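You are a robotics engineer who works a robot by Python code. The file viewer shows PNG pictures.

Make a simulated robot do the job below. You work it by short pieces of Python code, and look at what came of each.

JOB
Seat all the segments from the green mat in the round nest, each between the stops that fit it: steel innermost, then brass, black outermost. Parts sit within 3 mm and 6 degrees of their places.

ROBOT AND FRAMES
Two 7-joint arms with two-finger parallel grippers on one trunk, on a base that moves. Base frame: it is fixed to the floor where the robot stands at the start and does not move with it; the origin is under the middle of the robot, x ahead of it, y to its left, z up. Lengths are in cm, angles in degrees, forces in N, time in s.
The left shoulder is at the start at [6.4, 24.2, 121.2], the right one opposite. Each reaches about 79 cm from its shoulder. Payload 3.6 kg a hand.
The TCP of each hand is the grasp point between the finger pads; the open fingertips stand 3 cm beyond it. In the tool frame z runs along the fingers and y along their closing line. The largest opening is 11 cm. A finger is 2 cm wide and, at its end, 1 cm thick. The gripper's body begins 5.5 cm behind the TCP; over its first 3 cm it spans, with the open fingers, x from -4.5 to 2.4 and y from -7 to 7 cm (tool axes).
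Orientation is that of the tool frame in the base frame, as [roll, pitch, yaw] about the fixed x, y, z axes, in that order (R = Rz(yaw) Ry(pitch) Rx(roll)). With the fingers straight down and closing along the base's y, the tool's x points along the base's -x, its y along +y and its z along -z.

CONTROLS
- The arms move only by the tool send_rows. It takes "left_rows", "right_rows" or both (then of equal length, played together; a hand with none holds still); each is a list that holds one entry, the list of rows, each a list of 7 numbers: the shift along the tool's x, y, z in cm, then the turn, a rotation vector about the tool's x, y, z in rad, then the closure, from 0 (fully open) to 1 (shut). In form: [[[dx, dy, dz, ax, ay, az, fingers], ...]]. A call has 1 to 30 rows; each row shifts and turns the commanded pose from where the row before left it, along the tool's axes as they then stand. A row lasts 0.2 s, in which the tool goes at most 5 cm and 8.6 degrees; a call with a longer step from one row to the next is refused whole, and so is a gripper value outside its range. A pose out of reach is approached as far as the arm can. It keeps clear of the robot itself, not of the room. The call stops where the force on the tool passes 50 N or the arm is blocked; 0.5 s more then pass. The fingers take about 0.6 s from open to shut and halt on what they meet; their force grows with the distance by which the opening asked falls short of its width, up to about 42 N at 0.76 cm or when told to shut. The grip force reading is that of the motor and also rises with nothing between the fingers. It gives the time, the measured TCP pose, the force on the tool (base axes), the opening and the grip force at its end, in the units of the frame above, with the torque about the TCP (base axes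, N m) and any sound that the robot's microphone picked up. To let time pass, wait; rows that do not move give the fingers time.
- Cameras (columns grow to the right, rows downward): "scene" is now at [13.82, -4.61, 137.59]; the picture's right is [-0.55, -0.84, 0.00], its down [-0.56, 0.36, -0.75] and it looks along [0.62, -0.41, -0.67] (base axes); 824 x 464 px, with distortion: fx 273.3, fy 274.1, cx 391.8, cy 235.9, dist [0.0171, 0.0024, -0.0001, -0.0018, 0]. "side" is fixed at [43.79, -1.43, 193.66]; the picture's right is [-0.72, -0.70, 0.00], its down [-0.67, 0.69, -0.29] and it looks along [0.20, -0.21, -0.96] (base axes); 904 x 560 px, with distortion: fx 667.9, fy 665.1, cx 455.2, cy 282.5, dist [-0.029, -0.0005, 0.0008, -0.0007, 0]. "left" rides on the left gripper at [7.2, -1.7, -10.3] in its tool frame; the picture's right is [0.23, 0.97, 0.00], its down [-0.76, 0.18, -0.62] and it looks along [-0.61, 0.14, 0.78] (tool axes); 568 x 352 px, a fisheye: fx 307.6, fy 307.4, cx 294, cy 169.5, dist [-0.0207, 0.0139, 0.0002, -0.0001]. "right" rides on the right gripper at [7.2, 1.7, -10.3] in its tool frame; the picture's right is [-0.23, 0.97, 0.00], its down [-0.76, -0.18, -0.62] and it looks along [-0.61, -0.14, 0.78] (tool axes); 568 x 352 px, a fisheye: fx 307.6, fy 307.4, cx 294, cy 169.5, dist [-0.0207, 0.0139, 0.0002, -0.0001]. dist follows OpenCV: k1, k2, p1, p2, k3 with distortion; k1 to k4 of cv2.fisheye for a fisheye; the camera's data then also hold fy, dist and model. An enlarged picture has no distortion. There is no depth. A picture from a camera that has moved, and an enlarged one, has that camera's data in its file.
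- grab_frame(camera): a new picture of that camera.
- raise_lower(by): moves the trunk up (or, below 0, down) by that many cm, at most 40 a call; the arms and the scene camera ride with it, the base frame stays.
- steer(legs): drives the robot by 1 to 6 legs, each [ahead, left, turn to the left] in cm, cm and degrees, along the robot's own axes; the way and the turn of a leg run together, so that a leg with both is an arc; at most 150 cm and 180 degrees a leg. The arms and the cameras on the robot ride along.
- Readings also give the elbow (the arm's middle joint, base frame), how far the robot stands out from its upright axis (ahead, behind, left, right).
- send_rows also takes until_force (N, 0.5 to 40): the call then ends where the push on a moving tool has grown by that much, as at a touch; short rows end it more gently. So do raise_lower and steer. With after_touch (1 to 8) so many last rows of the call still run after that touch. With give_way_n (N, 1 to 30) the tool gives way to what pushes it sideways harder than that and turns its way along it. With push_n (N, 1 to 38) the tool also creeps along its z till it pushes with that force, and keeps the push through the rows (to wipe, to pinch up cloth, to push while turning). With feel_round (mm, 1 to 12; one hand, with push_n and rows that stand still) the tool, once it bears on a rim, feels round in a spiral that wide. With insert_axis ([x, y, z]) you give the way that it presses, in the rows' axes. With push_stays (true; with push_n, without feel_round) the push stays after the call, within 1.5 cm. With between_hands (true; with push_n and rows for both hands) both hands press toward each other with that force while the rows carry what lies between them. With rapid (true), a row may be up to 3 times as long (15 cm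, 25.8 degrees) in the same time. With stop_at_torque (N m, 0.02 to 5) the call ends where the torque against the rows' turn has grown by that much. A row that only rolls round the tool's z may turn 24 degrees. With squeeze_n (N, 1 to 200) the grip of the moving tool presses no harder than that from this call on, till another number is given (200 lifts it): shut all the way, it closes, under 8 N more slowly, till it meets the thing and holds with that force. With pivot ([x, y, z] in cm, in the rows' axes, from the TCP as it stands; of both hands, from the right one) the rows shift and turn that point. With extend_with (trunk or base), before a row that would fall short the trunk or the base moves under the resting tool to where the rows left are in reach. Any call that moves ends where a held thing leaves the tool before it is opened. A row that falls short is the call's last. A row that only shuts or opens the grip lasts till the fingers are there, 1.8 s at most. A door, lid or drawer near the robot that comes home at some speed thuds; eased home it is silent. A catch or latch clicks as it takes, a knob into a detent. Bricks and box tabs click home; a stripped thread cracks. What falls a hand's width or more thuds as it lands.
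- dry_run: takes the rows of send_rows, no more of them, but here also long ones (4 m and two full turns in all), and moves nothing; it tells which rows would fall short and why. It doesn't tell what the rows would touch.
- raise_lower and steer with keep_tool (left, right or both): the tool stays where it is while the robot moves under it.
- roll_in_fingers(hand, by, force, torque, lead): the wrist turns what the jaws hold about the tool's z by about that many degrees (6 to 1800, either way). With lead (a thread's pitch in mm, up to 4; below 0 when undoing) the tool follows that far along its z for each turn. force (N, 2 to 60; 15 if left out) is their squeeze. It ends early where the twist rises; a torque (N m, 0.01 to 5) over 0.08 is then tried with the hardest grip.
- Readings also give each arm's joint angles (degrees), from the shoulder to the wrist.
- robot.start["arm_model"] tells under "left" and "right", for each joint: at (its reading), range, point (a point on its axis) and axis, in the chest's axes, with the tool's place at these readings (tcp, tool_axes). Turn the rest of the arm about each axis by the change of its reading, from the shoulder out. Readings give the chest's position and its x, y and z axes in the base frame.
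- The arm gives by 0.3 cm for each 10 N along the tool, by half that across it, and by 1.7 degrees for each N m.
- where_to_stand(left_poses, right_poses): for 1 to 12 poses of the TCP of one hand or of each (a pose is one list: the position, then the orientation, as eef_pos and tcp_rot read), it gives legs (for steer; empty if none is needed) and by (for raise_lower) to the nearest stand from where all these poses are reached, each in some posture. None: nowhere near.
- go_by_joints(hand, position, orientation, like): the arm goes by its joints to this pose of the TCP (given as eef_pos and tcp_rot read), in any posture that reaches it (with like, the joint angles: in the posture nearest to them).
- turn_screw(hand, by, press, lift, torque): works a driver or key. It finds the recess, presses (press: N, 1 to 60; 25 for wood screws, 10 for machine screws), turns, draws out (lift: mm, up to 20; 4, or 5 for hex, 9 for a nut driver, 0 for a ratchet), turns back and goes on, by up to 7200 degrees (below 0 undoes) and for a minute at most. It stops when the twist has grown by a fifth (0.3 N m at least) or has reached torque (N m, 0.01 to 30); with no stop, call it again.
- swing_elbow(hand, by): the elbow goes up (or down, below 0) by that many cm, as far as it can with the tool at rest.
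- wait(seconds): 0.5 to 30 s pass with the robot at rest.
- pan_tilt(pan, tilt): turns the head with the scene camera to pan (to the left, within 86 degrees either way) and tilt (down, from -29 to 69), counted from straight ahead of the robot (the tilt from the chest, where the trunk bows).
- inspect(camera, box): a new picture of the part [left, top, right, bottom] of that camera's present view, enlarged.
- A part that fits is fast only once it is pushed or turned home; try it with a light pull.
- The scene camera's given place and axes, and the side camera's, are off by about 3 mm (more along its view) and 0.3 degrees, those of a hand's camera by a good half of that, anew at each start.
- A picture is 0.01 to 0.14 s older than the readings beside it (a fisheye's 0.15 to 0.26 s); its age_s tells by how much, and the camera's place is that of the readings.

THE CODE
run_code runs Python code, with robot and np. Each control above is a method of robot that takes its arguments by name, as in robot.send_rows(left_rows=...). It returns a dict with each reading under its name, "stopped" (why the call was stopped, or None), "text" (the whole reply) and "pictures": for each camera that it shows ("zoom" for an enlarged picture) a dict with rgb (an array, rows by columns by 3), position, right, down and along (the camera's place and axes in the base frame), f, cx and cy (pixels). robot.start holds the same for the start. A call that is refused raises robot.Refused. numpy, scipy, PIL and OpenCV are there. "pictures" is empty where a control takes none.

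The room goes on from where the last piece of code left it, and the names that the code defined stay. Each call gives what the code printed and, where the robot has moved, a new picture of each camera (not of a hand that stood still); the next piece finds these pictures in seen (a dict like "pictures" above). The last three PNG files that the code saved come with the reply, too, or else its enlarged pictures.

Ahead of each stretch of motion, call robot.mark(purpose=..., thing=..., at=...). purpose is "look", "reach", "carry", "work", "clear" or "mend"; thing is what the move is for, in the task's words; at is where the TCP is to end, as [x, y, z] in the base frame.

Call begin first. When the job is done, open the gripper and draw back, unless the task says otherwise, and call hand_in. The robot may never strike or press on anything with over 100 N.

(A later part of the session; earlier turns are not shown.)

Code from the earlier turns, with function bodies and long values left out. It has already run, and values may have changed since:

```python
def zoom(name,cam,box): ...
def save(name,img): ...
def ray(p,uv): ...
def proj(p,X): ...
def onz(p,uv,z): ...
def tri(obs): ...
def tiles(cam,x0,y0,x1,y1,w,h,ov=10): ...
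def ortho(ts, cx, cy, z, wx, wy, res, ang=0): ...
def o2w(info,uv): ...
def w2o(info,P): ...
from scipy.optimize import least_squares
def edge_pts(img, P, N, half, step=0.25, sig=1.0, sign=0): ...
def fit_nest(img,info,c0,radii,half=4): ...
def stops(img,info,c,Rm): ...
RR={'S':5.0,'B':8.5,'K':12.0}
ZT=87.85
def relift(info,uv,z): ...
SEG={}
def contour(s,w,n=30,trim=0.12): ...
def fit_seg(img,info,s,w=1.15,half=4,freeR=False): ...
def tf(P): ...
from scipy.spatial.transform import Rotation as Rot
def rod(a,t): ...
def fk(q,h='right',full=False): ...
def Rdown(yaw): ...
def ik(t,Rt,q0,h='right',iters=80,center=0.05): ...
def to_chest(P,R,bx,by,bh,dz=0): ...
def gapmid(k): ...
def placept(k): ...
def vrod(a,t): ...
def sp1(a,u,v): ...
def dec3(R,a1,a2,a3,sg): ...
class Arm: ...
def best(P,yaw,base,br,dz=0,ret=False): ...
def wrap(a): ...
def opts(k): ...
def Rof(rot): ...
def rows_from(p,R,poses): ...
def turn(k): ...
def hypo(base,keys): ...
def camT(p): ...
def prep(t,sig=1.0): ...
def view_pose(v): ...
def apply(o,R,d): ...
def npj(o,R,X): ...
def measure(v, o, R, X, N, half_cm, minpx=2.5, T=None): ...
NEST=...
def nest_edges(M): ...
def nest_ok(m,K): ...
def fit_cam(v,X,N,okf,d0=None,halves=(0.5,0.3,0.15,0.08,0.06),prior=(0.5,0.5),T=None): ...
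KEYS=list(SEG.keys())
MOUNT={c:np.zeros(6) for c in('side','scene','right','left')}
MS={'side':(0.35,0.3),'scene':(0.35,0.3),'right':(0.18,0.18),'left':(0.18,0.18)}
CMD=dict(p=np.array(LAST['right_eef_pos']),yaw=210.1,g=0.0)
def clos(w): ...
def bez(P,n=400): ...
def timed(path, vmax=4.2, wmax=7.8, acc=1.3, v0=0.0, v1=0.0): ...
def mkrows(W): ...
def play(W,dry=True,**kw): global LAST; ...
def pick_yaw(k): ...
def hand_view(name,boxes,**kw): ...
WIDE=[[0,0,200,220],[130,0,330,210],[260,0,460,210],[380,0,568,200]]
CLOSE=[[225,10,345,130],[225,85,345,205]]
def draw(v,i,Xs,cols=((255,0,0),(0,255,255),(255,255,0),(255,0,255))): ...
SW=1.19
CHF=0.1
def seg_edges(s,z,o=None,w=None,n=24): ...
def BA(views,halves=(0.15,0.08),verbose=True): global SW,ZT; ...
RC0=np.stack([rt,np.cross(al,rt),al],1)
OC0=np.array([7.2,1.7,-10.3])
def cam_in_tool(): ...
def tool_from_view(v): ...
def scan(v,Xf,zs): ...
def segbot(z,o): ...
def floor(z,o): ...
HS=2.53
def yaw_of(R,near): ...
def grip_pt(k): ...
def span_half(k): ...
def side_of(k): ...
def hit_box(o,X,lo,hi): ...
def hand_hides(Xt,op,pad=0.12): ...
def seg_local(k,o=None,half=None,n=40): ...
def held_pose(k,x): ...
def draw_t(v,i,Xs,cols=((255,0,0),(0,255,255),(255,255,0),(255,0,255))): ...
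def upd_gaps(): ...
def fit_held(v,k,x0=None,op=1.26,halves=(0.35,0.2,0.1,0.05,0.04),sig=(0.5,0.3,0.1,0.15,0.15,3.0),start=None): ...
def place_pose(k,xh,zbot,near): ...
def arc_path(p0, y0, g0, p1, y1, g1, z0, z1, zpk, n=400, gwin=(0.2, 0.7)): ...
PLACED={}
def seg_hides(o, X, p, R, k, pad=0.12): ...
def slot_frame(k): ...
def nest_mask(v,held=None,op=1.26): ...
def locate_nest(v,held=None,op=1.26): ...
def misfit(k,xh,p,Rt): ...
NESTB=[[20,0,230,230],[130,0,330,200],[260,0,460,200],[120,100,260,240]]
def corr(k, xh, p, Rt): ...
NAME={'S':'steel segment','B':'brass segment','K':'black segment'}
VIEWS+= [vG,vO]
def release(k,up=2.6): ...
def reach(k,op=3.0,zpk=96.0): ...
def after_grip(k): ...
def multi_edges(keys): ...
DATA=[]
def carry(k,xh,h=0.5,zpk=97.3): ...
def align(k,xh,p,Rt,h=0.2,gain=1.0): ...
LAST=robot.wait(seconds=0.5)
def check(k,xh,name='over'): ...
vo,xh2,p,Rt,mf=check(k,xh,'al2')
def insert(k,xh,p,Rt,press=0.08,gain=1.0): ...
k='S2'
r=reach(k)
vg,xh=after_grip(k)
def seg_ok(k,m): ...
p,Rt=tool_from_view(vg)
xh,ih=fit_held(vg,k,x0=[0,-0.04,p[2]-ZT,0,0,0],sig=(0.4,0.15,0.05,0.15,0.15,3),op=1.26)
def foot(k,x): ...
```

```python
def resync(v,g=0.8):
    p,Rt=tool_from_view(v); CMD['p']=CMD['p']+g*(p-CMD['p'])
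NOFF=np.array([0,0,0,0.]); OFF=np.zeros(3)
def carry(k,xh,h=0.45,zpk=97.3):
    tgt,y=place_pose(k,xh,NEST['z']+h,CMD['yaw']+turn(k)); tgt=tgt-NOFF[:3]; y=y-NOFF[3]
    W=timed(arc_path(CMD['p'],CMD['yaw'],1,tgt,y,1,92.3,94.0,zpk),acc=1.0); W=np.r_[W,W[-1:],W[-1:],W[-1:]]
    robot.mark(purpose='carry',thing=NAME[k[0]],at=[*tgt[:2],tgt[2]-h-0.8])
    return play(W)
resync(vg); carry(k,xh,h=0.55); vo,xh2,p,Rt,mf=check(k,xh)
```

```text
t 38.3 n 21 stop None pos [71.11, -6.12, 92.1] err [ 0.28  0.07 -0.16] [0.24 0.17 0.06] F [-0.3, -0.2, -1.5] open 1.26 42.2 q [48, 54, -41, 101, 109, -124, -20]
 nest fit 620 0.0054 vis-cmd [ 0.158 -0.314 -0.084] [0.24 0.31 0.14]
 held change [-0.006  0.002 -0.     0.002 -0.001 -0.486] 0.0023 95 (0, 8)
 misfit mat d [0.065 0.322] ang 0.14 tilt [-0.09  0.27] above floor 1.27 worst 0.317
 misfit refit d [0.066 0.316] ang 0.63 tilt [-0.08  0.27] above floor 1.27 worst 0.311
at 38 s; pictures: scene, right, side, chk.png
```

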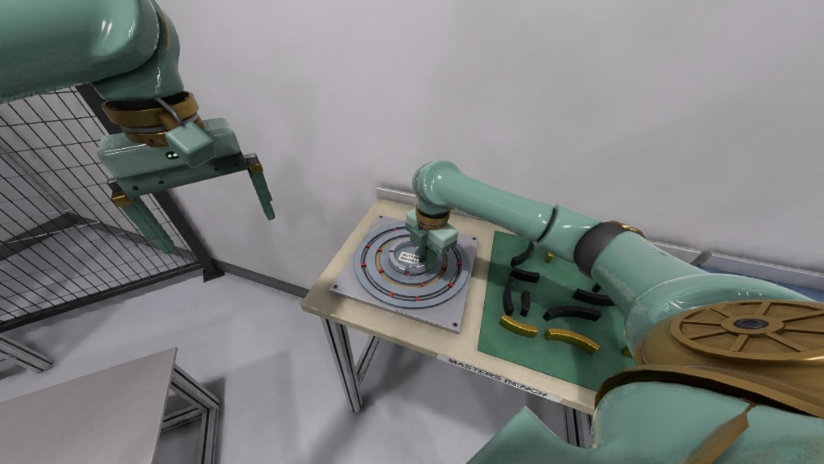

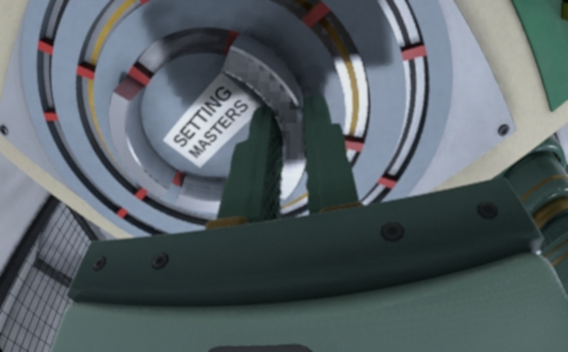

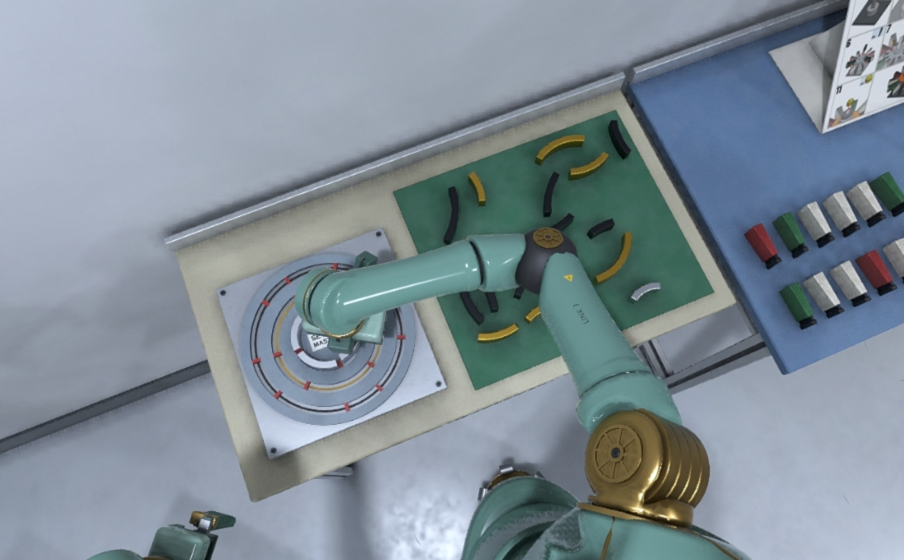

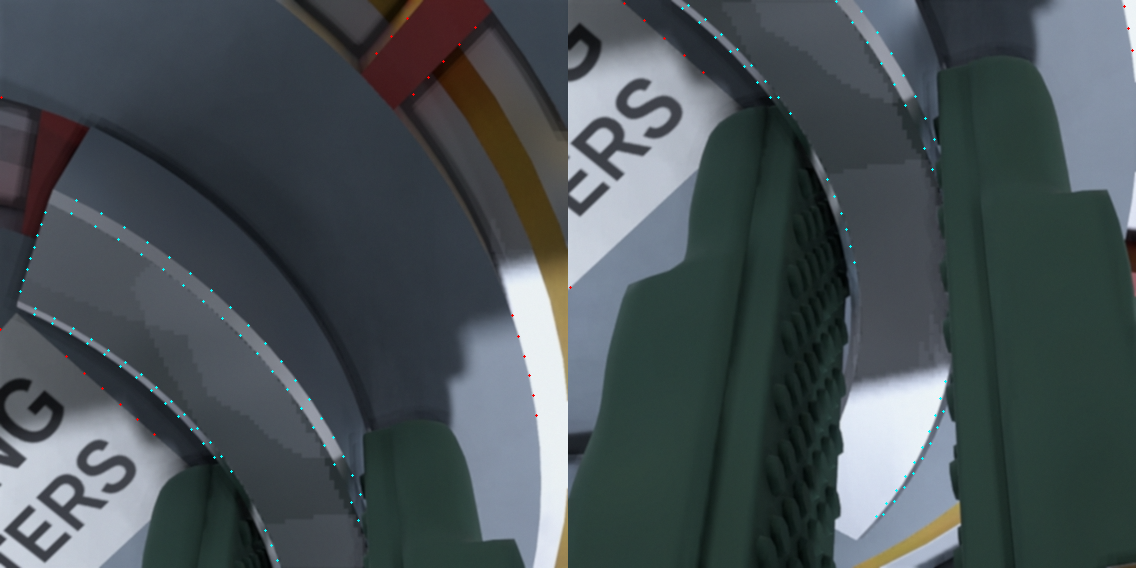

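```python
def align(k,xh,p,Rt,h=0.15,gain=1.0):
    dxy,dy,drop,mf=corr(k,xh,p,Rt); q=CMD['p'][:2]+gain*dxy; y=CMD['yaw']+gain*dy; z0=CMD['p'][2]; z=z0-max(0,drop-0.8-h)
    print('align',dxy.round(3),round(dy,2),'down',round(z0-z,2))
    robot.mark(purpose='carry',thing=NAME[k[0]],at=[*q,z0-drop])
    return play([[*q,0.8*z0+0.2*z,y,1],[*q,0.3*z0+0.7*z,y,1],[*q,z,y,1],[*q,z,y,1],[*q,z,y,1]])
VIEWS+=[vg,vo]
align(k,xh2,p,Rt); vo,xh3,p,Rt,mf=check(k,xh2,'al')
```

```text
align [-0.133  0.294] -0.63 down 0.32
t 39.4 n 5 stop None pos [70.85, -5.84, 91.91] err [ 0.16  0.06 -0.03] [0.19 0.25 0.19] F [0.6, 0.7, -3.2] open 1.26 42.5 q [48, 54, -42, 101, 108, -124, -19]
 nest fit 612 0.0053 vis-cmd [ 0.149 -0.283 -0.02 ] [0.23 0.37 0.27]
 held change [-0.    -0.001  0.     0.002  0.001 -0.001] 0.0022 95 (0, 8)
 misfit mat d [-0.007 -0.032] ang 0.13 tilt [-0.14  0.3 ] above floor 1.01 worst 0.038
 misfit refit d [-0.007 -0.032] ang 0.13 tilt [-0.13  0.3 ] above floor 1.01 worst 0.039
at 39 s; pictures: scene, right, side, chk.png
```

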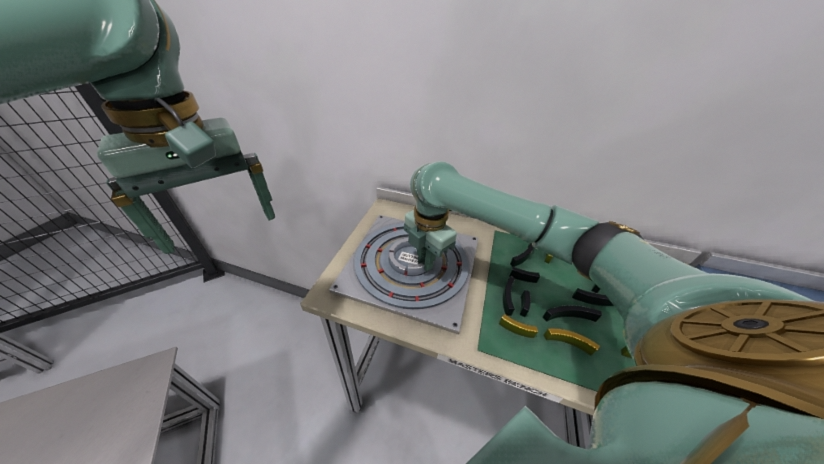

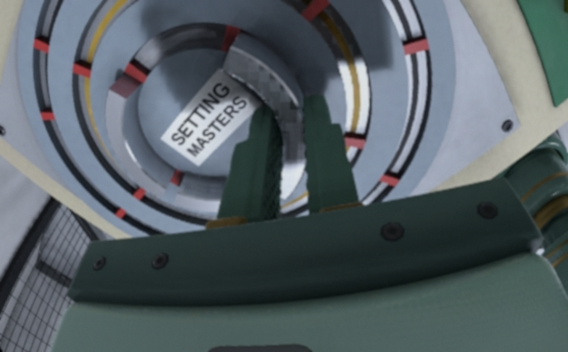

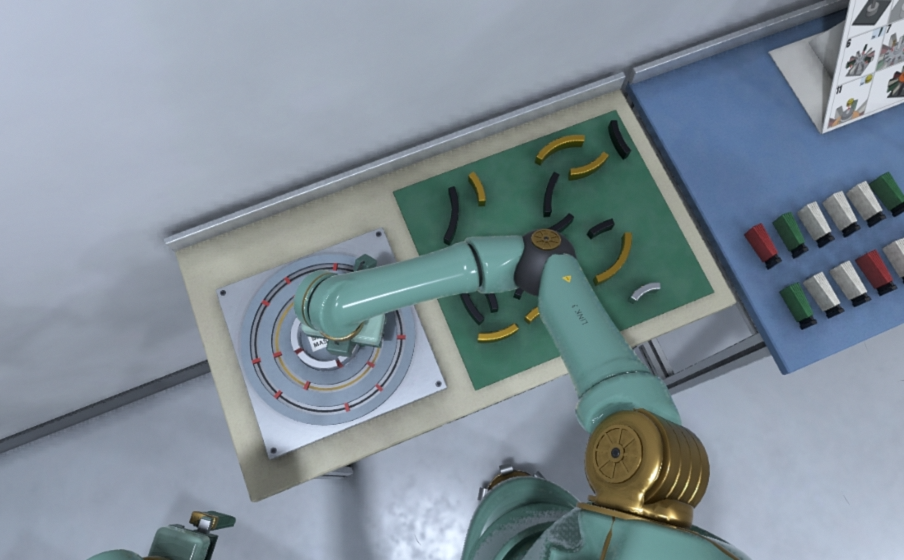

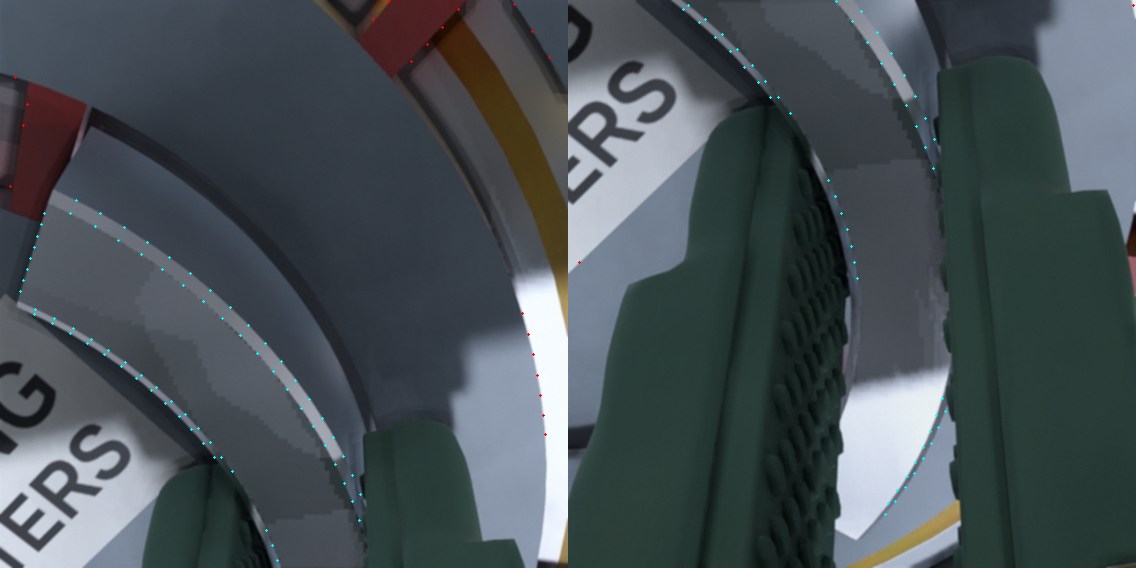

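```python
def insert(k,xh,p,Rt,press=0.05,gain=1.0):
    dxy,dy,drop,mf=corr(k,xh,p,Rt); q=CMD['p'][:2]+gain*dxy; y=CMD['yaw']+gain*dy; z=CMD['p'][2]
    rim=drop-0.8; zs=([rim*0.25,rim*0.6] if rim>0.3 else [rim*0.4])+[rim+0.03,rim+0.38,drop-0.1,drop+press,drop+press,drop+press]
    print('correct',dxy.round(3),round(dy,2),'drop',round(drop,2))
    robot.mark(purpose='carry',thing=NAME[k[0]],at=[*q,z-drop])
    r=play([[*q,z-d,y,1] for d in zs],until_force=8); print(' mean F',r.get('right_mean force')); return r
r=insert(k,xh3,p,Rt,gain=0.6); vi,xh4,p,Rt,mf=check(k,xh3,'in')
```

```text
correct [ 0.013 -0.031] -0.13 drop 1.01
t 41.0 n 7 stop None pos [70.84, -5.78, 90.86] err [ 0.14  0.14 -0.02] [ 0.06 -0.08 -0.23] F [1.4, 1.4, 2.5] open 1.26 42.0 q [47, 54, -41, 101, 106, -122, -20]
 mean F [1.37, 0.46, 3.13]
 nest fit 572 0.0046 vis-cmd [ 0.138 -0.256  0.095] [ 0.25  0.1  -0.09]
 held change [-0.004 -0.003  0.003  0.006  0.02  -0.008] 0.0024 96 (0, 8)
 misfit mat d [-0.027 -0.03 ] ang -0.31 tilt [0.09 0.16] above floor 0.06 worst 0.050
 misfit refit d [-0.03  -0.032] ang -0.30 tilt [0.1  0.14] above floor 0.06 worst 0.054
at 41 s; pictures: scene, right, side, chk.png
```

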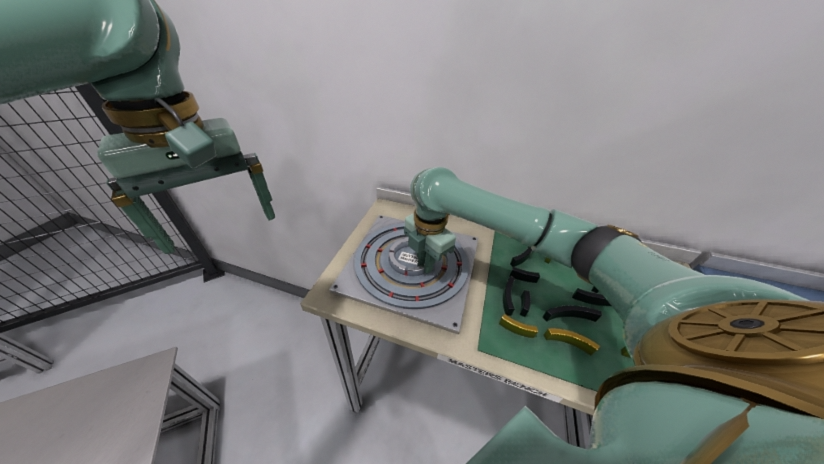

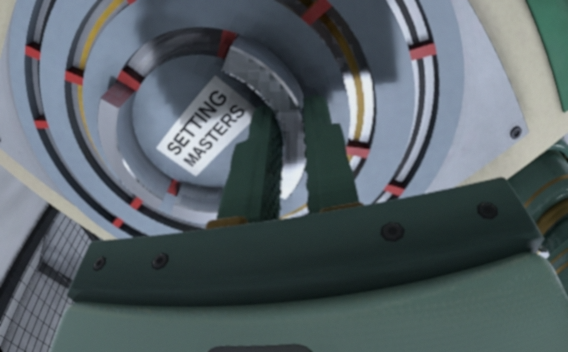

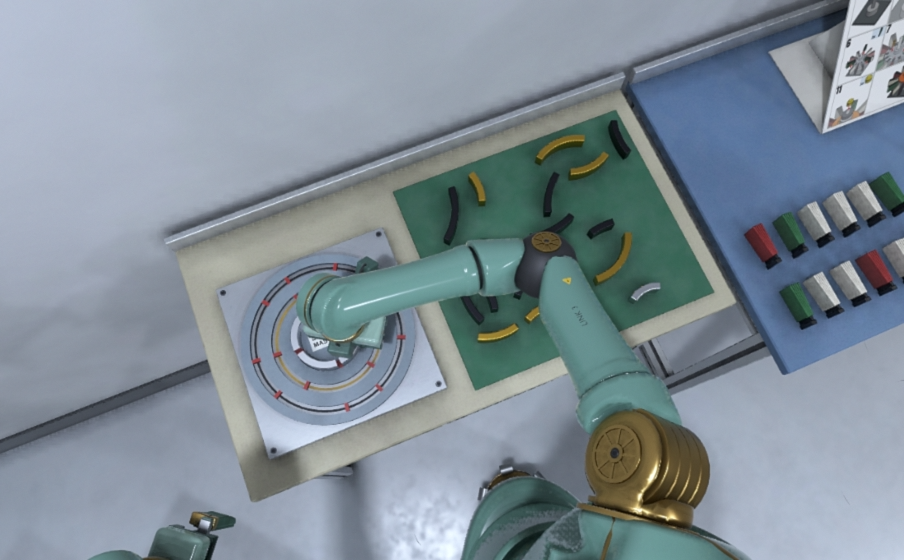

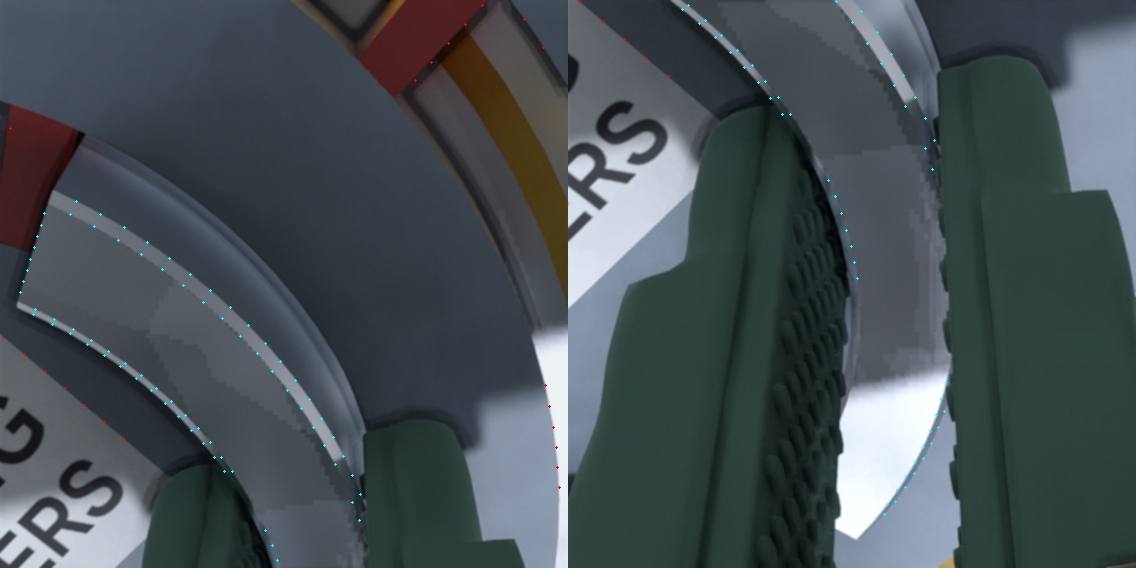

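```python
HS=2.59
src=None
def BA(views,halves=(0.08,),verbose=True):
    global ZT,SW
    cams=list(MOUNT)
    for h in halves:
        X,N,K=nest_edges(NEST); obs=[]
        for v in views:
            v['_p']=view_pose(v); o,R=apply(*v['_p'],v['d']); v['_o']=o; ob={}
            if v.get('nest',True):
                m=measure(v,o,R,X,N,h); ok=nest_ok(m,K)&v.get('nestmask',lambda X:True)(X)
                if ok.sum()>60: ob['N']=(np.where(ok)[0],m['x'][ok],m['n'][ok],m['dep'][ok])
            for k in v['segs']:
                Xs,Ns=seg_edges(SEG[k],ZT,o); m=measure(v,o,R,Xs,Ns,h*1.2); ok=seg_ok(k,m)
                if ok.sum()>30: ob[k]=(np.where(ok)[0],m['x'][ok],m['n'][ok],m['dep'][ok])
            obs.append(ob)
        x0=np.r_[NEST['c'],NEST['z'],NEST['r'],NEST['a'],NEST['sw'],NEST['lab'],ZT,SW,np.concatenate([[*SEG[k]['m'],SEG[k]['phi'],SEG[k]['half']] for k in KEYS]),np.concatenate([MOUNT[c] for c in cams]),np.concatenate([v['d'] for v in views])]
        iS=36; iM=iS+4*19; iV=iM+24
        def unpack(x):
            M=dict(c=x[:2],z=x[2],r=x[3:10],a=x[10:29],sw=x[29],lab=x[30:34]); sc=(M['r'][4]+M['r'][5])/24
            S={k:dict(R=RR[k[0]]*sc,m=x[iS+4*i:iS+4*i+2],phi=x[iS+4*i+2],half=x[iS+4*i+3]) for i,k in enumerate(KEYS)}
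            return M,x[34],x[35],S,{c:x[iM+6*i:iM+6*i+6] for i,c in enumerate(cams)},x[iV:].reshape(-1,6)
        blocks=[(j,k) for j,ob in enumerate(obs) for k in ob]; offs=np.cumsum([0]+[len(obs[j][k][0]) for j,k in blocks])
        def blk(U,j,k):
            M,zt,sw,S,Mo,D=U; v=views[j]; o,R=apply(*v['_p'],D[j]); idx,xm,n,dep=obs[j][k]
            E=nest_edges(M)[0] if k=='N' else seg_edges(S[k],zt,v['_o'],sw)[0]
            p,_=npj(o,R,E[idx]); return ((p-xm)*n).sum(1)*dep/(0.025 if k=='N' else 0.06)
        def prior(U):
            M,zt,sw,S,Mo,D=U; pr=[]; oc,Rc=apply(OC0,RC0,Mo['right'])
            for v,d in zip(views,D):
                sg=(0.005,0.005) if v['cam']=='side' else (0.08,0.08)
                e=d-Mo[v['cam']]; pr+=[e[:3]/sg[0],e[3:]/sg[1]]
                if 'read' in v:
                    o,R=apply(*v['_p'],d); Rt=R@Rc.T; pr+=[(o-Rt@oc-v['read'][0])/0.07,np.degrees(Rot.from_matrix(Rt@v['read'][1].T).as_rotvec())/0.1]
            for c in cams: pr+=[Mo[c][:3]/(MS[c][0]*np.array([1,1,1.6])),Mo[c][3:]/MS[c][1]]
            for pc in PADC: pr.append(((oc+Rc@pc[0])[:2]-pc[1])/[0.08,0.03])
            pr.append(np.array([(M['r'][4]+M['r'][5])/2-12])/0.005); return np.concatenate(pr)
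        def dep_on(i,j,k):
            if i<34: return k=='N' or i in(7,8)
            if i<iS: return k!='N'
            if i<iM: return k==KEYS[(i-iS)//4]
            if i<iV: return False
            return j==(i-iV)//6
        x=x0.copy()
        for it in range(3):
            U=unpack(x); r0=np.concatenate([blk(U,j,k) for j,k in blocks]); p0=prior(U); w=1/np.sqrt(1+(r0/0.6)**2); J=np.zeros((len(r0)+len(p0),len(x)))
            for i in range(len(x)):
                y=x.copy(); y[i]+=1e-4; U1=unpack(y); J[len(r0):,i]=(prior(U1)-p0)/1e-4
                for b,(j,k) in enumerate(blocks):
                    if dep_on(i,j,k): sl=slice(offs[b],offs[b+1]); J[sl,i]=(blk(U1,j,k)-r0[sl])*w[sl]/1e-4
            H=J.T@J+1e-3*np.eye(len(x)); x=x-np.linalg.solve(H,J.T@np.r_[r0*w,p0])
        M,ZT,SW,S,Mo,D=unpack(x); NEST.update(M); MOUNT.update(Mo)
        for k in KEYS: SEG[k].update(S[k])
        for v,d in zip(views,D): v['d']=d
    upd_gaps()
    if verbose:
        print('nest',NEST['c'].round(3),round(NEST['z'],3),'r',NEST['r'].round(3),'ZT',round(ZT,3),'SW',round(SW,3)); print(NEST['a'].round(2))
        for c in cams: print(c,MOUNT[c].round(2))
        for v in views:
            if 'read' in v: p,Rt=tool_from_view(v); print(v['name'],'vis-read',(p-v['read'][0]).round(2),'vis-cmd',(p-v['cmd'][0]).round(2),np.degrees(Rot.from_matrix(Rt@Rdown(v['cmd'][1]).T).as_rotvec()).round(2))
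PADC=[]
def add_padc(k,x):
    oc,Rc=cam_in_tool(); p,R=held_pose(k,x); Rr=RR[k[0]]; cc=p-Rr*R[:,0]; sg=side_of(k)
    P=np.array([cc[0],p[1],p[2]]); PADC.append((Rc.T@(P-oc),np.array([0,sg*0.25/(Rr-0.6)*0.6])))
add_padc('S2',xh4); add_padc('S1',xh4*0+[0.077,-0.06,1.865,0,0,-2.232]); add_padc('S4',np.array([-0.123,-0.044,1.888,0,0,0.34]))
VIEWS+=[vo,vi]
BA(VIEWS,halves=(0.08,0.06))
```

```text
nest [74.908 -3.028] 87.159 r [ 4.298  5.696  7.803  9.194 11.303 12.694 14.199] ZT 87.936 SW 1.173
[ 77.75 160.78 271.29 340.62  64.26 113.92 191.79 248.18 311.29 354.26
  16.    63.56  95.82 151.94 180.35 224.05 260.1  311.43 351.35]
side [-0.11 -0.22 -0.04  0.03 -0.19 -0.11]
scene [-0.12 -0.19  0.04 -0.14 -0.3   0.03]
right [ 0.03 -0.02  0.34 -0.06  0.1  -0.12]
left [0.05 0.11 0.01 0.14 0.03 0.02]
hovS1 vis-read [-0.01 -0.02 -0.05] vis-cmd [-0.1   0.24  0.03] [ 0.04  0.18 -0.05]
gripS1 vis-read [-0.02 -0.07  0.04] vis-cmd [ 0.2  -0.12  0.11] [-0.04  0.18  0.1 ]
overS1 vis-read [-0.01  0.06  0.03] vis-cmd [0.08 0.13 0.06] [-0.14  0.11 -0.15]
gripS2 vis-read [-0.01 -0.04 -0.02] vis-cmd [0.07 0.28 0.35] [ 0.23  0.24 -0.01]
overS2 vis-read [-0.11 -0.08  0.02] vis-cmd [ 0.17 -0.01 -0.14] [0.2  0.24 0.12]
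alS2 vis-read [ 0.01 -0.03 -0.04] vis-cmd [ 0.16  0.02 -0.07] [0.2  0.3  0.24]
inS2 vis-read [ 0.01 -0.08  0.06] vis-cmd [0.15 0.05 0.04] [ 0.21  0.01 -0.12]
at 41 s; pictures: none, as the robot has not moved
```

```python
CMD['tilt']=np.zeros(3)
def mkrows(W): return rows_from(CMD['p'],Rot.from_rotvec(np.radians(CMD['tilt'])).as_matrix()@Rdown(CMD['yaw']),[(w[:3],Rdown(w[3]),min(1,max(0,w[4]))) for w in W])
_play=play
def play(W,**kw):
    r=_play(W,**kw); CMD['tilt']=np.zeros(3); return r
def after_grip(k):
    left=[x for x in KEYS if x!=k and x not in PLACED]
    v=hand_view('grip'+k,WIDE+CLOSE,segs=left,nest=False); z=LAST['right_eef_pos'][2]-ZT; zs=0.1; v['good']=False
    if left:
        X,N,okf=multi_edges(left); v['d'],ok,e,m=fit_cam(v,X,N,okf,d0=MOUNT['right'],halves=(0.3,0.2,0.12,0.08),prior=(0.1,0.1))
        p,Rt=tool_from_view(v); print(' vis-cmd',(p-CMD['p']).round(2),np.degrees(Rot.from_matrix(Rt@Rdown(CMD['yaw']).T).as_rotvec()).round(2),'n',ok.sum(),round(e,3))
        if ok.sum()>120: z=(p[2]-ZT)*0.7+0.3*z; zs=0.05; v['good']=True
    xh,ih=fit_held(v,k,x0=[0,side_of(k)*0.15/(RR[k[0]]-0.6),z,0,0,0],sig=(0.4,0.1,zs,0.15,0.15,3),op=LAST['right_opening'])
    print(' held',k,'side',side_of(k),xh.round(3),'z prior',round(z,2),round(ih['err'],4),ih['n'],ih['nend'])
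    save('held',np.hstack([draw_t(v,i,[ih['X'][ih['ok']],ih['X'][~ih['ok']],foot(k,xh)]) for i in(4,5)]))
    return v,xh
release('S2'); CMD['p']=CMD['p']+[0.15,0.03,-0.05]; CMD['tilt']=np.array([0.15,0.15,0]); OFF=np.array([0,0.15,0.15])
k='S3'; r=reach(k); vg,xh=after_grip(k)
```

```text
t 42.8 n 4 stop None pos [70.85, -5.88, 93.39] err [ 0.15  0.04 -0.09] [-0.03  0.22 -0.13] F [-0.3, -0.3, 1.9] open 2.26 0.1 q [50, 55, -43, 102, 111, -125, -17]
t 47.0 n 19 stop None pos [43.1, -45.1, 89.58] err [0.06 0.09 0.09] [ 0.09 -0.03 -0.13] F [-0.7, 0.4, 0.7] open 1.24 42.3 q [50, 134, -113, 124, 98, -28, -52]
 vis-cmd [ 0.01  0.02 -0.27] [-0.21 -0.26 -0.15] n 191 0.018
 held S3 side -1.0 [-0.164 -0.036  1.408 -0.025  0.027 -2.47 ] z prior 1.39 0.0087 68 (8, 0)
at 47 s; pictures: scene, right, side, held.png
```

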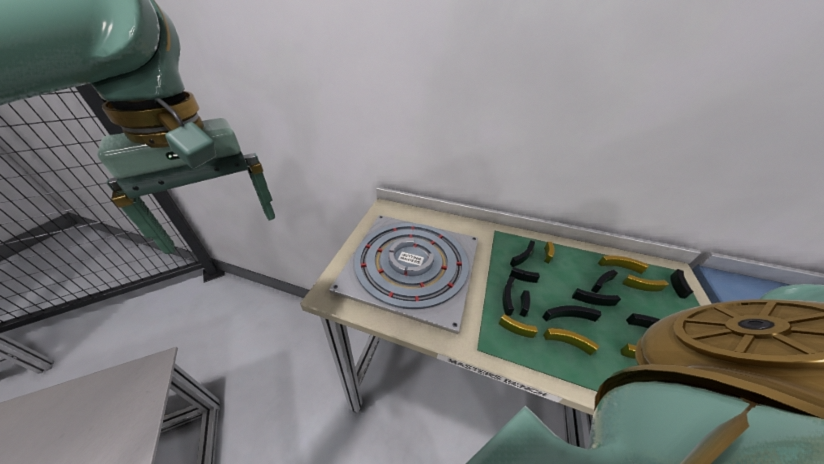

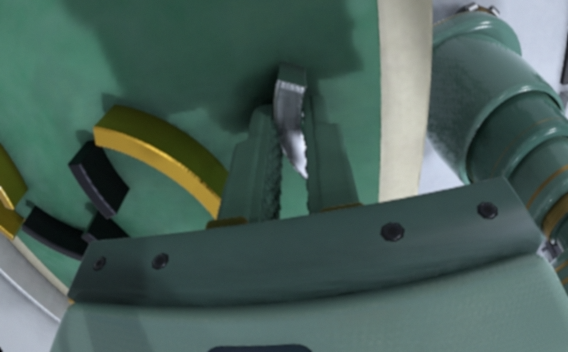

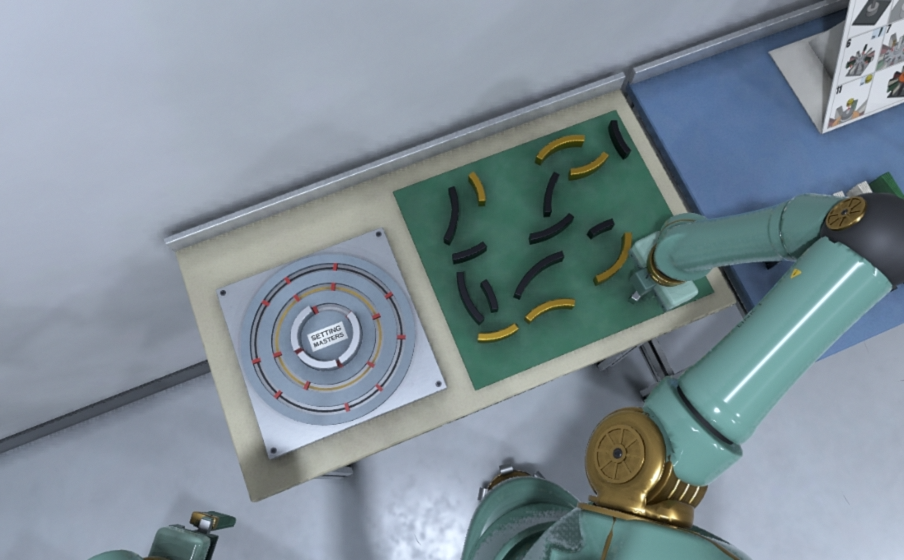

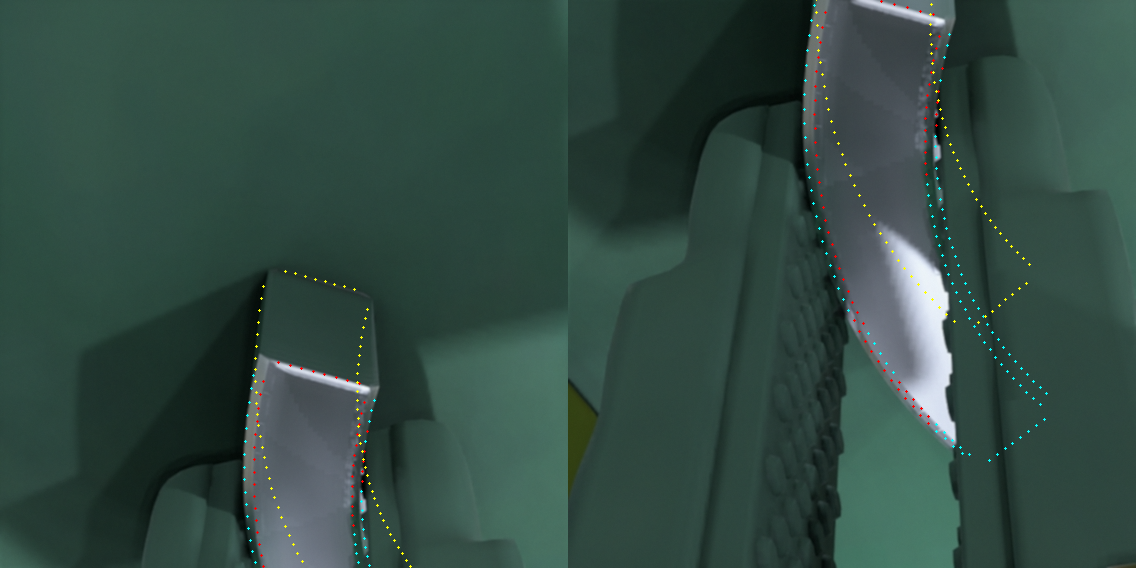

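```python
t=robot.inspect(camera='right',box=[260,55,330,125])['pictures']['zoom']; print(t['f'])
vv=dict(vg); vv['tiles']=[t]
def enh(img): g=img.astype(float); g=(g-g.min())/(np.percentile(g,99.5)-g.min()); return (np.clip(g,0,1)**0.6*255).astype(np.uint8)
outs=[enh(t['rgb'])]
for z in (1.62,1.5):
    x_,ih=fit_held(vg,k,x0=[0,-0.035,z,0,0,0],sig=(0.4,0.1,0.005,0.1,0.1,3),op=1.24); print(x_.round(3),ih['err'],ih['n'])
    outs.append(enh(draw_t(vv,0,[ih['X'][ih['ok']],ih['X'][~ih['ok']],foot(k,x_)])))
save('a',np.hstack(outs))
X,N,okf=multi_edges(vg['segs']); save('b',np.hstack([draw(vg,i,[X]) for i in(0,1)]))
```

```text
2118.9
[-0.247 -0.08   1.619 -0.012  0.006 -1.803] 0.008299751848490486 66
[-0.2   -0.056  1.5   -0.009  0.013 -2.169] 0.00742526710572575 67
at 47 s; pictures: a.png, b.png
```

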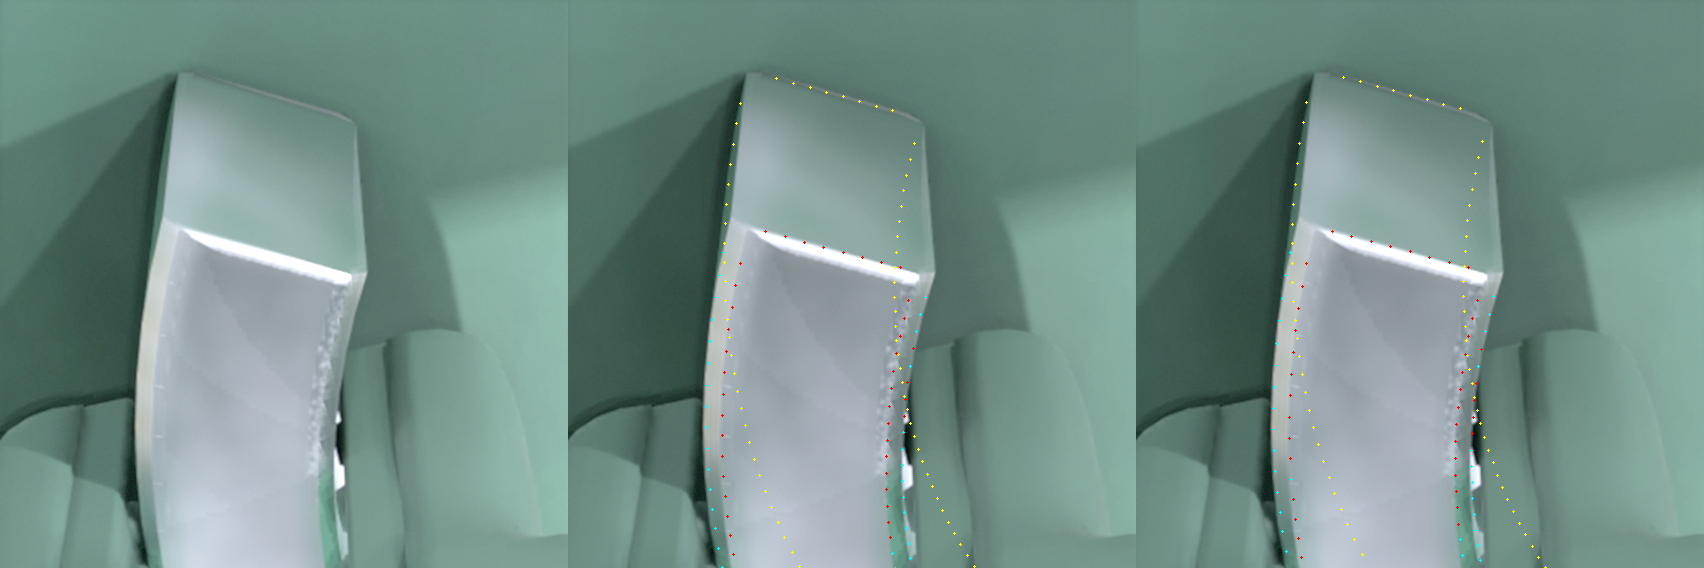

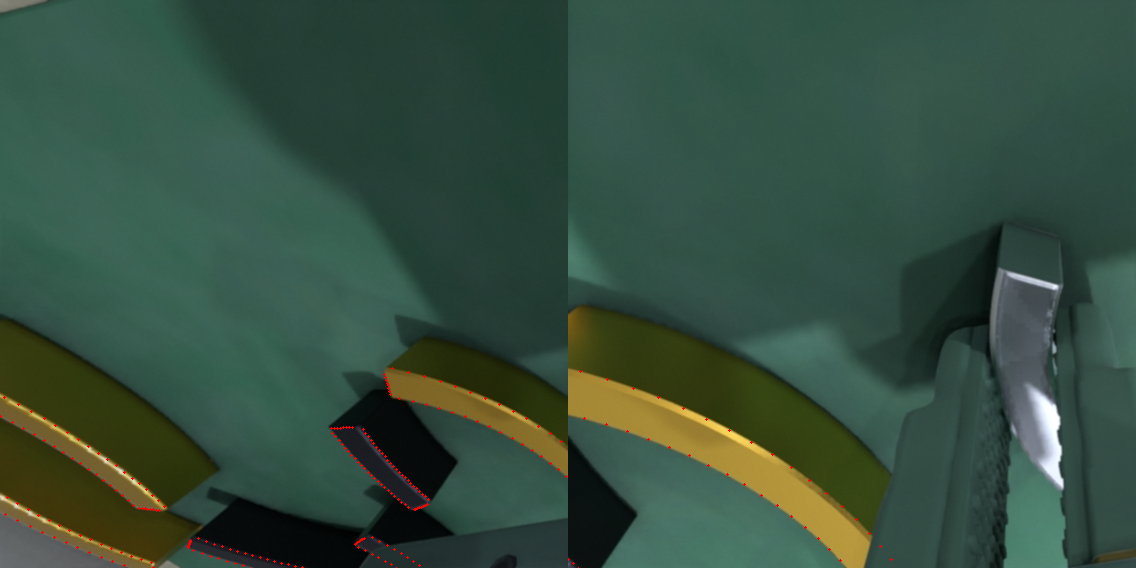

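```python
def extra_edges(k,ol):
    R_=RR[k[0]]; hf=span_half(k); X=[];N=[];T=[]; c=np.array([-R_,0,0]); ez=np.array([0,0,1.])
    t=np.linspace(-1,1,40)*(hf-0.2/R_); U=np.stack([np.cos(t),np.sin(t),0*t],1)
    for sg in(1,-1):
        P=c+(R_+sg*0.6)*U+[0,0,-HS+0.1]; n=sg*U; d=ol-P; f=((d*n).sum(1)>0.09*d[:,2])
        X.append(P[f]); N.append(n[f]); T.append(np.cross(n[f],ez))
    for e in(1,-1):
        u=np.array([np.cos(e*hf),np.sin(e*hf),0]); w=e*np.array([-u[1],u[0],0]); d=ol-(c+R_*u); endvis=d@w>0.06*d[2]
        if endvis:
            P=c+np.linspace(R_-0.4,R_+0.4,8)[:,None]*u+[0,0,-HS]; X.append(P); N.append(np.tile(w,(8,1))); T.append(np.tile(u,(8,1)))
        for sg in(1,-1):
            P=c+(R_+sg*0.6)*u+np.linspace(-0.35,-HS+0.35,8)[:,None]*ez; dd=ol-P[0]; sidevis=dd@(sg*u)>0.06*dd[2]
            if endvis or sidevis: X.append(P); N.append(np.tile((sg*u+w)/1.414,(8,1))); T.append(np.tile(ez,(8,1)))
    return np.concatenate(X),np.concatenate(N),np.concatenate(T)
def fit_held(v,k,x0=None,op=1.26,halves=(0.35,0.2,0.1,0.06,0.04,0.035),sig=(0.5,0.3,0.1,0.15,0.15,3.0),start=None,extra=True):
    oc,Rc=cam_in_tool(); R_=RR[k[0]]; sig=np.array(sig)
    xp=np.array(x0,float)[:6]; x=xp.copy() if start is None else np.array(start,float)
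    s=dict(R=R_,m=np.zeros(2),phi=0.,half=span_half(k))
    for h in halves:
        p,R=held_pose(k,x); ol=R.T@(oc-p); Xl,Nl=seg_edges(s,0.,ol,w=1.2,n=40); fine=h<0.08
        if fine:
            Xu,Nu=seg_edges(s,CHF,None,w=1.2-2*CHF,n=40); Xl=np.r_[Xl,Xu[:80]]; Nl=np.r_[Nl,Nu[:80]]
        Tl=np.cross(Nl,[0,0,1.]); nb=len(Xl)
        if extra and h<0.15:
            a,b,c=extra_edges(k,ol); Xl=np.r_[Xl,a]; Nl=np.r_[Nl,b]; Tl=np.r_[Tl,c]
        Xt=Xl@R.T+p; m=measure(v,oc,Rc,Xt,Nl@R.T,h,T=Tl@R.T); i=np.arange(len(Xl))
        ok=np.where(i<nb,seg_ok(k,m),m['S']>1.2)&~hand_hides(Xt,op,pad=0.03)
        if fine:
            q,dep=npj(oc,Rc,Xt); dist=lambda a,b:np.abs(((q[a]-m['x'][b])*m['n'][b]).sum(1)); lo=np.arange(80); up=lo+96
            ok[lo]=(ok[lo]|((m['S'][lo]>4)&~hand_hides(Xt[lo],op,pad=0.08)))&(dist(lo,lo)<=dist(up,lo)); ok[up]&=dist(up,up)<dist(lo,up)
        w=np.where((i>=80)&(i<96),1.5,np.where((i>=96)&(i<nb),0.6,1.0))[ok]; s0=max(0.012,h/4)
        def f(x):
            p,R=held_pose(k,x); q,dep=npj(oc,Rc,Xl[ok]@R.T+p)
            return np.r_[((q-m['x'][ok])*m['n'][ok]).sum(1)*dep*w/s0,(x-xp)/sig]
        def rho(z):
            r=np.stack([np.log1p(z),1/(1+z),-1/(1+z)**2]) if h<0.15 else np.stack([2*(np.sqrt(1+z)-1),(1+z)**-0.5,-0.5*(1+z)**-1.5])
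            r[0,-6:]=z[-6:]; r[1,-6:]=1; r[2,-6:]=0; return r
        sol=least_squares(f,x,loss=rho,x_scale=np.minimum(sig,0.1)); x=sol.x
    return x,dict(X=Xt,ok=ok,err=np.median(np.abs(sol.fun[:-6]))*s0,nend=(int(ok[80:88].sum()),int(ok[88:96].sum())),n=int(ok.sum()),res=sol.fun[:-6]*s0/w)
def zread(v):
    o,R=apply(*view_pose(v),MOUNT['right']); oc,Rc=cam_in_tool(); return 0.5*((o-R@Rc.T@oc)[2]+v['read'][0][2])-ZT
z=zread(vg); print(z)
vg['tiles'].append(t)
for zs in (0.01,0.05,0.3):
    x_,ih=fit_held(vg,k,x0=[0,-0.035,z,0,0,0],sig=(0.4,0.1,zs,0.15,0.15,3),op=1.24); print(x_.round(3),round(ih['err'],4),ih['n'])
xh,ih=fit_held(vg,k,x0=[0,-0.035,z,0,0,0],sig=(0.4,0.1,0.05,0.15,0.15,3),op=1.24)
save('a',np.hstack([enh(draw_t(vg,i,[ih['X'][ih['ok']],ih['X'][~ih['ok']]])) for i in(6,5)]))
```

```text
1.518941826584637
[-0.206 -0.063  1.514 -0.111  0.143 -1.968] 0.0059 107
[-0.191 -0.052  1.47  -0.104  0.083 -2.137] 0.0048 107
[-0.18  -0.045  1.44  -0.101  0.051 -2.233] 0.0046 109
at 47 s; pictures: a.png
```

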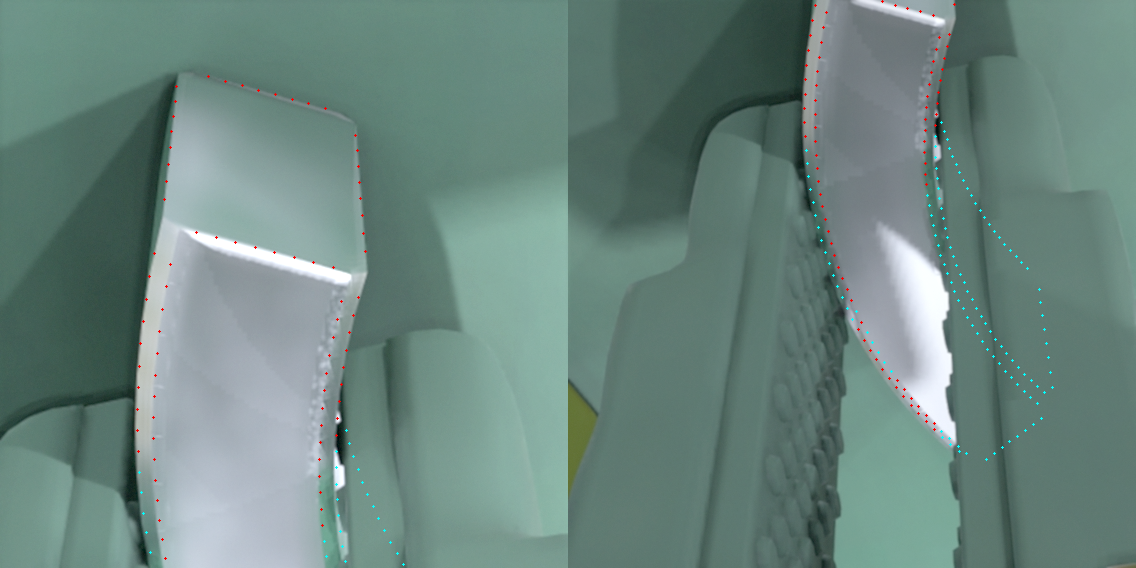

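```python
def check(k,xh,name='over'):
    v=hand_view(name+k,NESTB+CLOSE); op=LAST['right_opening']; X,ok,e=locate_nest(v,(k,xh),op); p,Rt=tool_from_view(v)
    er=np.degrees(Rot.from_matrix(Rt@Rdown(CMD['yaw']).T).as_rotvec())
    print(' nest fit',ok.sum(),round(e,4),'vis-cmd',(p-CMD['p']).round(3),er.round(2))
    x2,ih=fit_held(v,k,x0=xh,halves=(0.12,0.06,0.04,0.035),sig=(0.1,0.1,0.01,0.1,0.1,1.0),op=op); print(' held change',(x2-xh).round(3),round(ih['err'],4),ih['n'],ih['nend'])
    mf=misfit(k,x2,p,Rt); print(' misfit d',mf['d'].round(3),'ang %.2f'%mf['ang'],'tilt',mf['tilt'].round(2),'above floor %.2f'%(mf['zb']-NEST['z']+0.8),'worst %.3f'%mf['worst'])
    DATA.append(dict(k=k,name=name,cmd=CMD['p'].copy(),yaw=CMD['yaw'],e=p-CMD['p'],er=er,q=LAST['right_joint angles'],mf=mf))
    if name!='in': save('chk',np.hstack([draw(v,i,[X[ok],(ih['X'][ih['ok']])@Rt.T+p]) for i in(4,5)]))
    return v,x2,p,Rt,mf
# z offset known from the grip: use it for the carry
CMD['p'][2]+=0.5*(xh[2]+ZT-CMD['p'][2]); NOFF=np.array([0,-0.05,0,0.])
carry(k,xh,h=0.55); vo,xh2,p,Rt,mf=check(k,xh)
```

```text
t 51.3 n 21 stop None pos [77.72, -6.93, 91.72] err [ 0.06  0.16 -0.05] [-0.28  0.06 -0.22] F [0.0, -0.4, -1.0] open 1.24 42.0 q [-59, 137, 27, 83, 135, -58, 31]
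 nest fit 240 0.0029 vis-cmd [-0.095  0.009 -0.03 ] [-0.13 -0.01 -0.08]
 held change [ 0.027  0.006 -0.001 -0.054  0.034  0.059] 0.0061 101 (8, 0)
 misfit d [-0.109 -0.079] ang -0.14 tilt [0.05 0.18] above floor 1.32 worst 0.128
at 51 s; pictures: scene, right, side, chk.png
```

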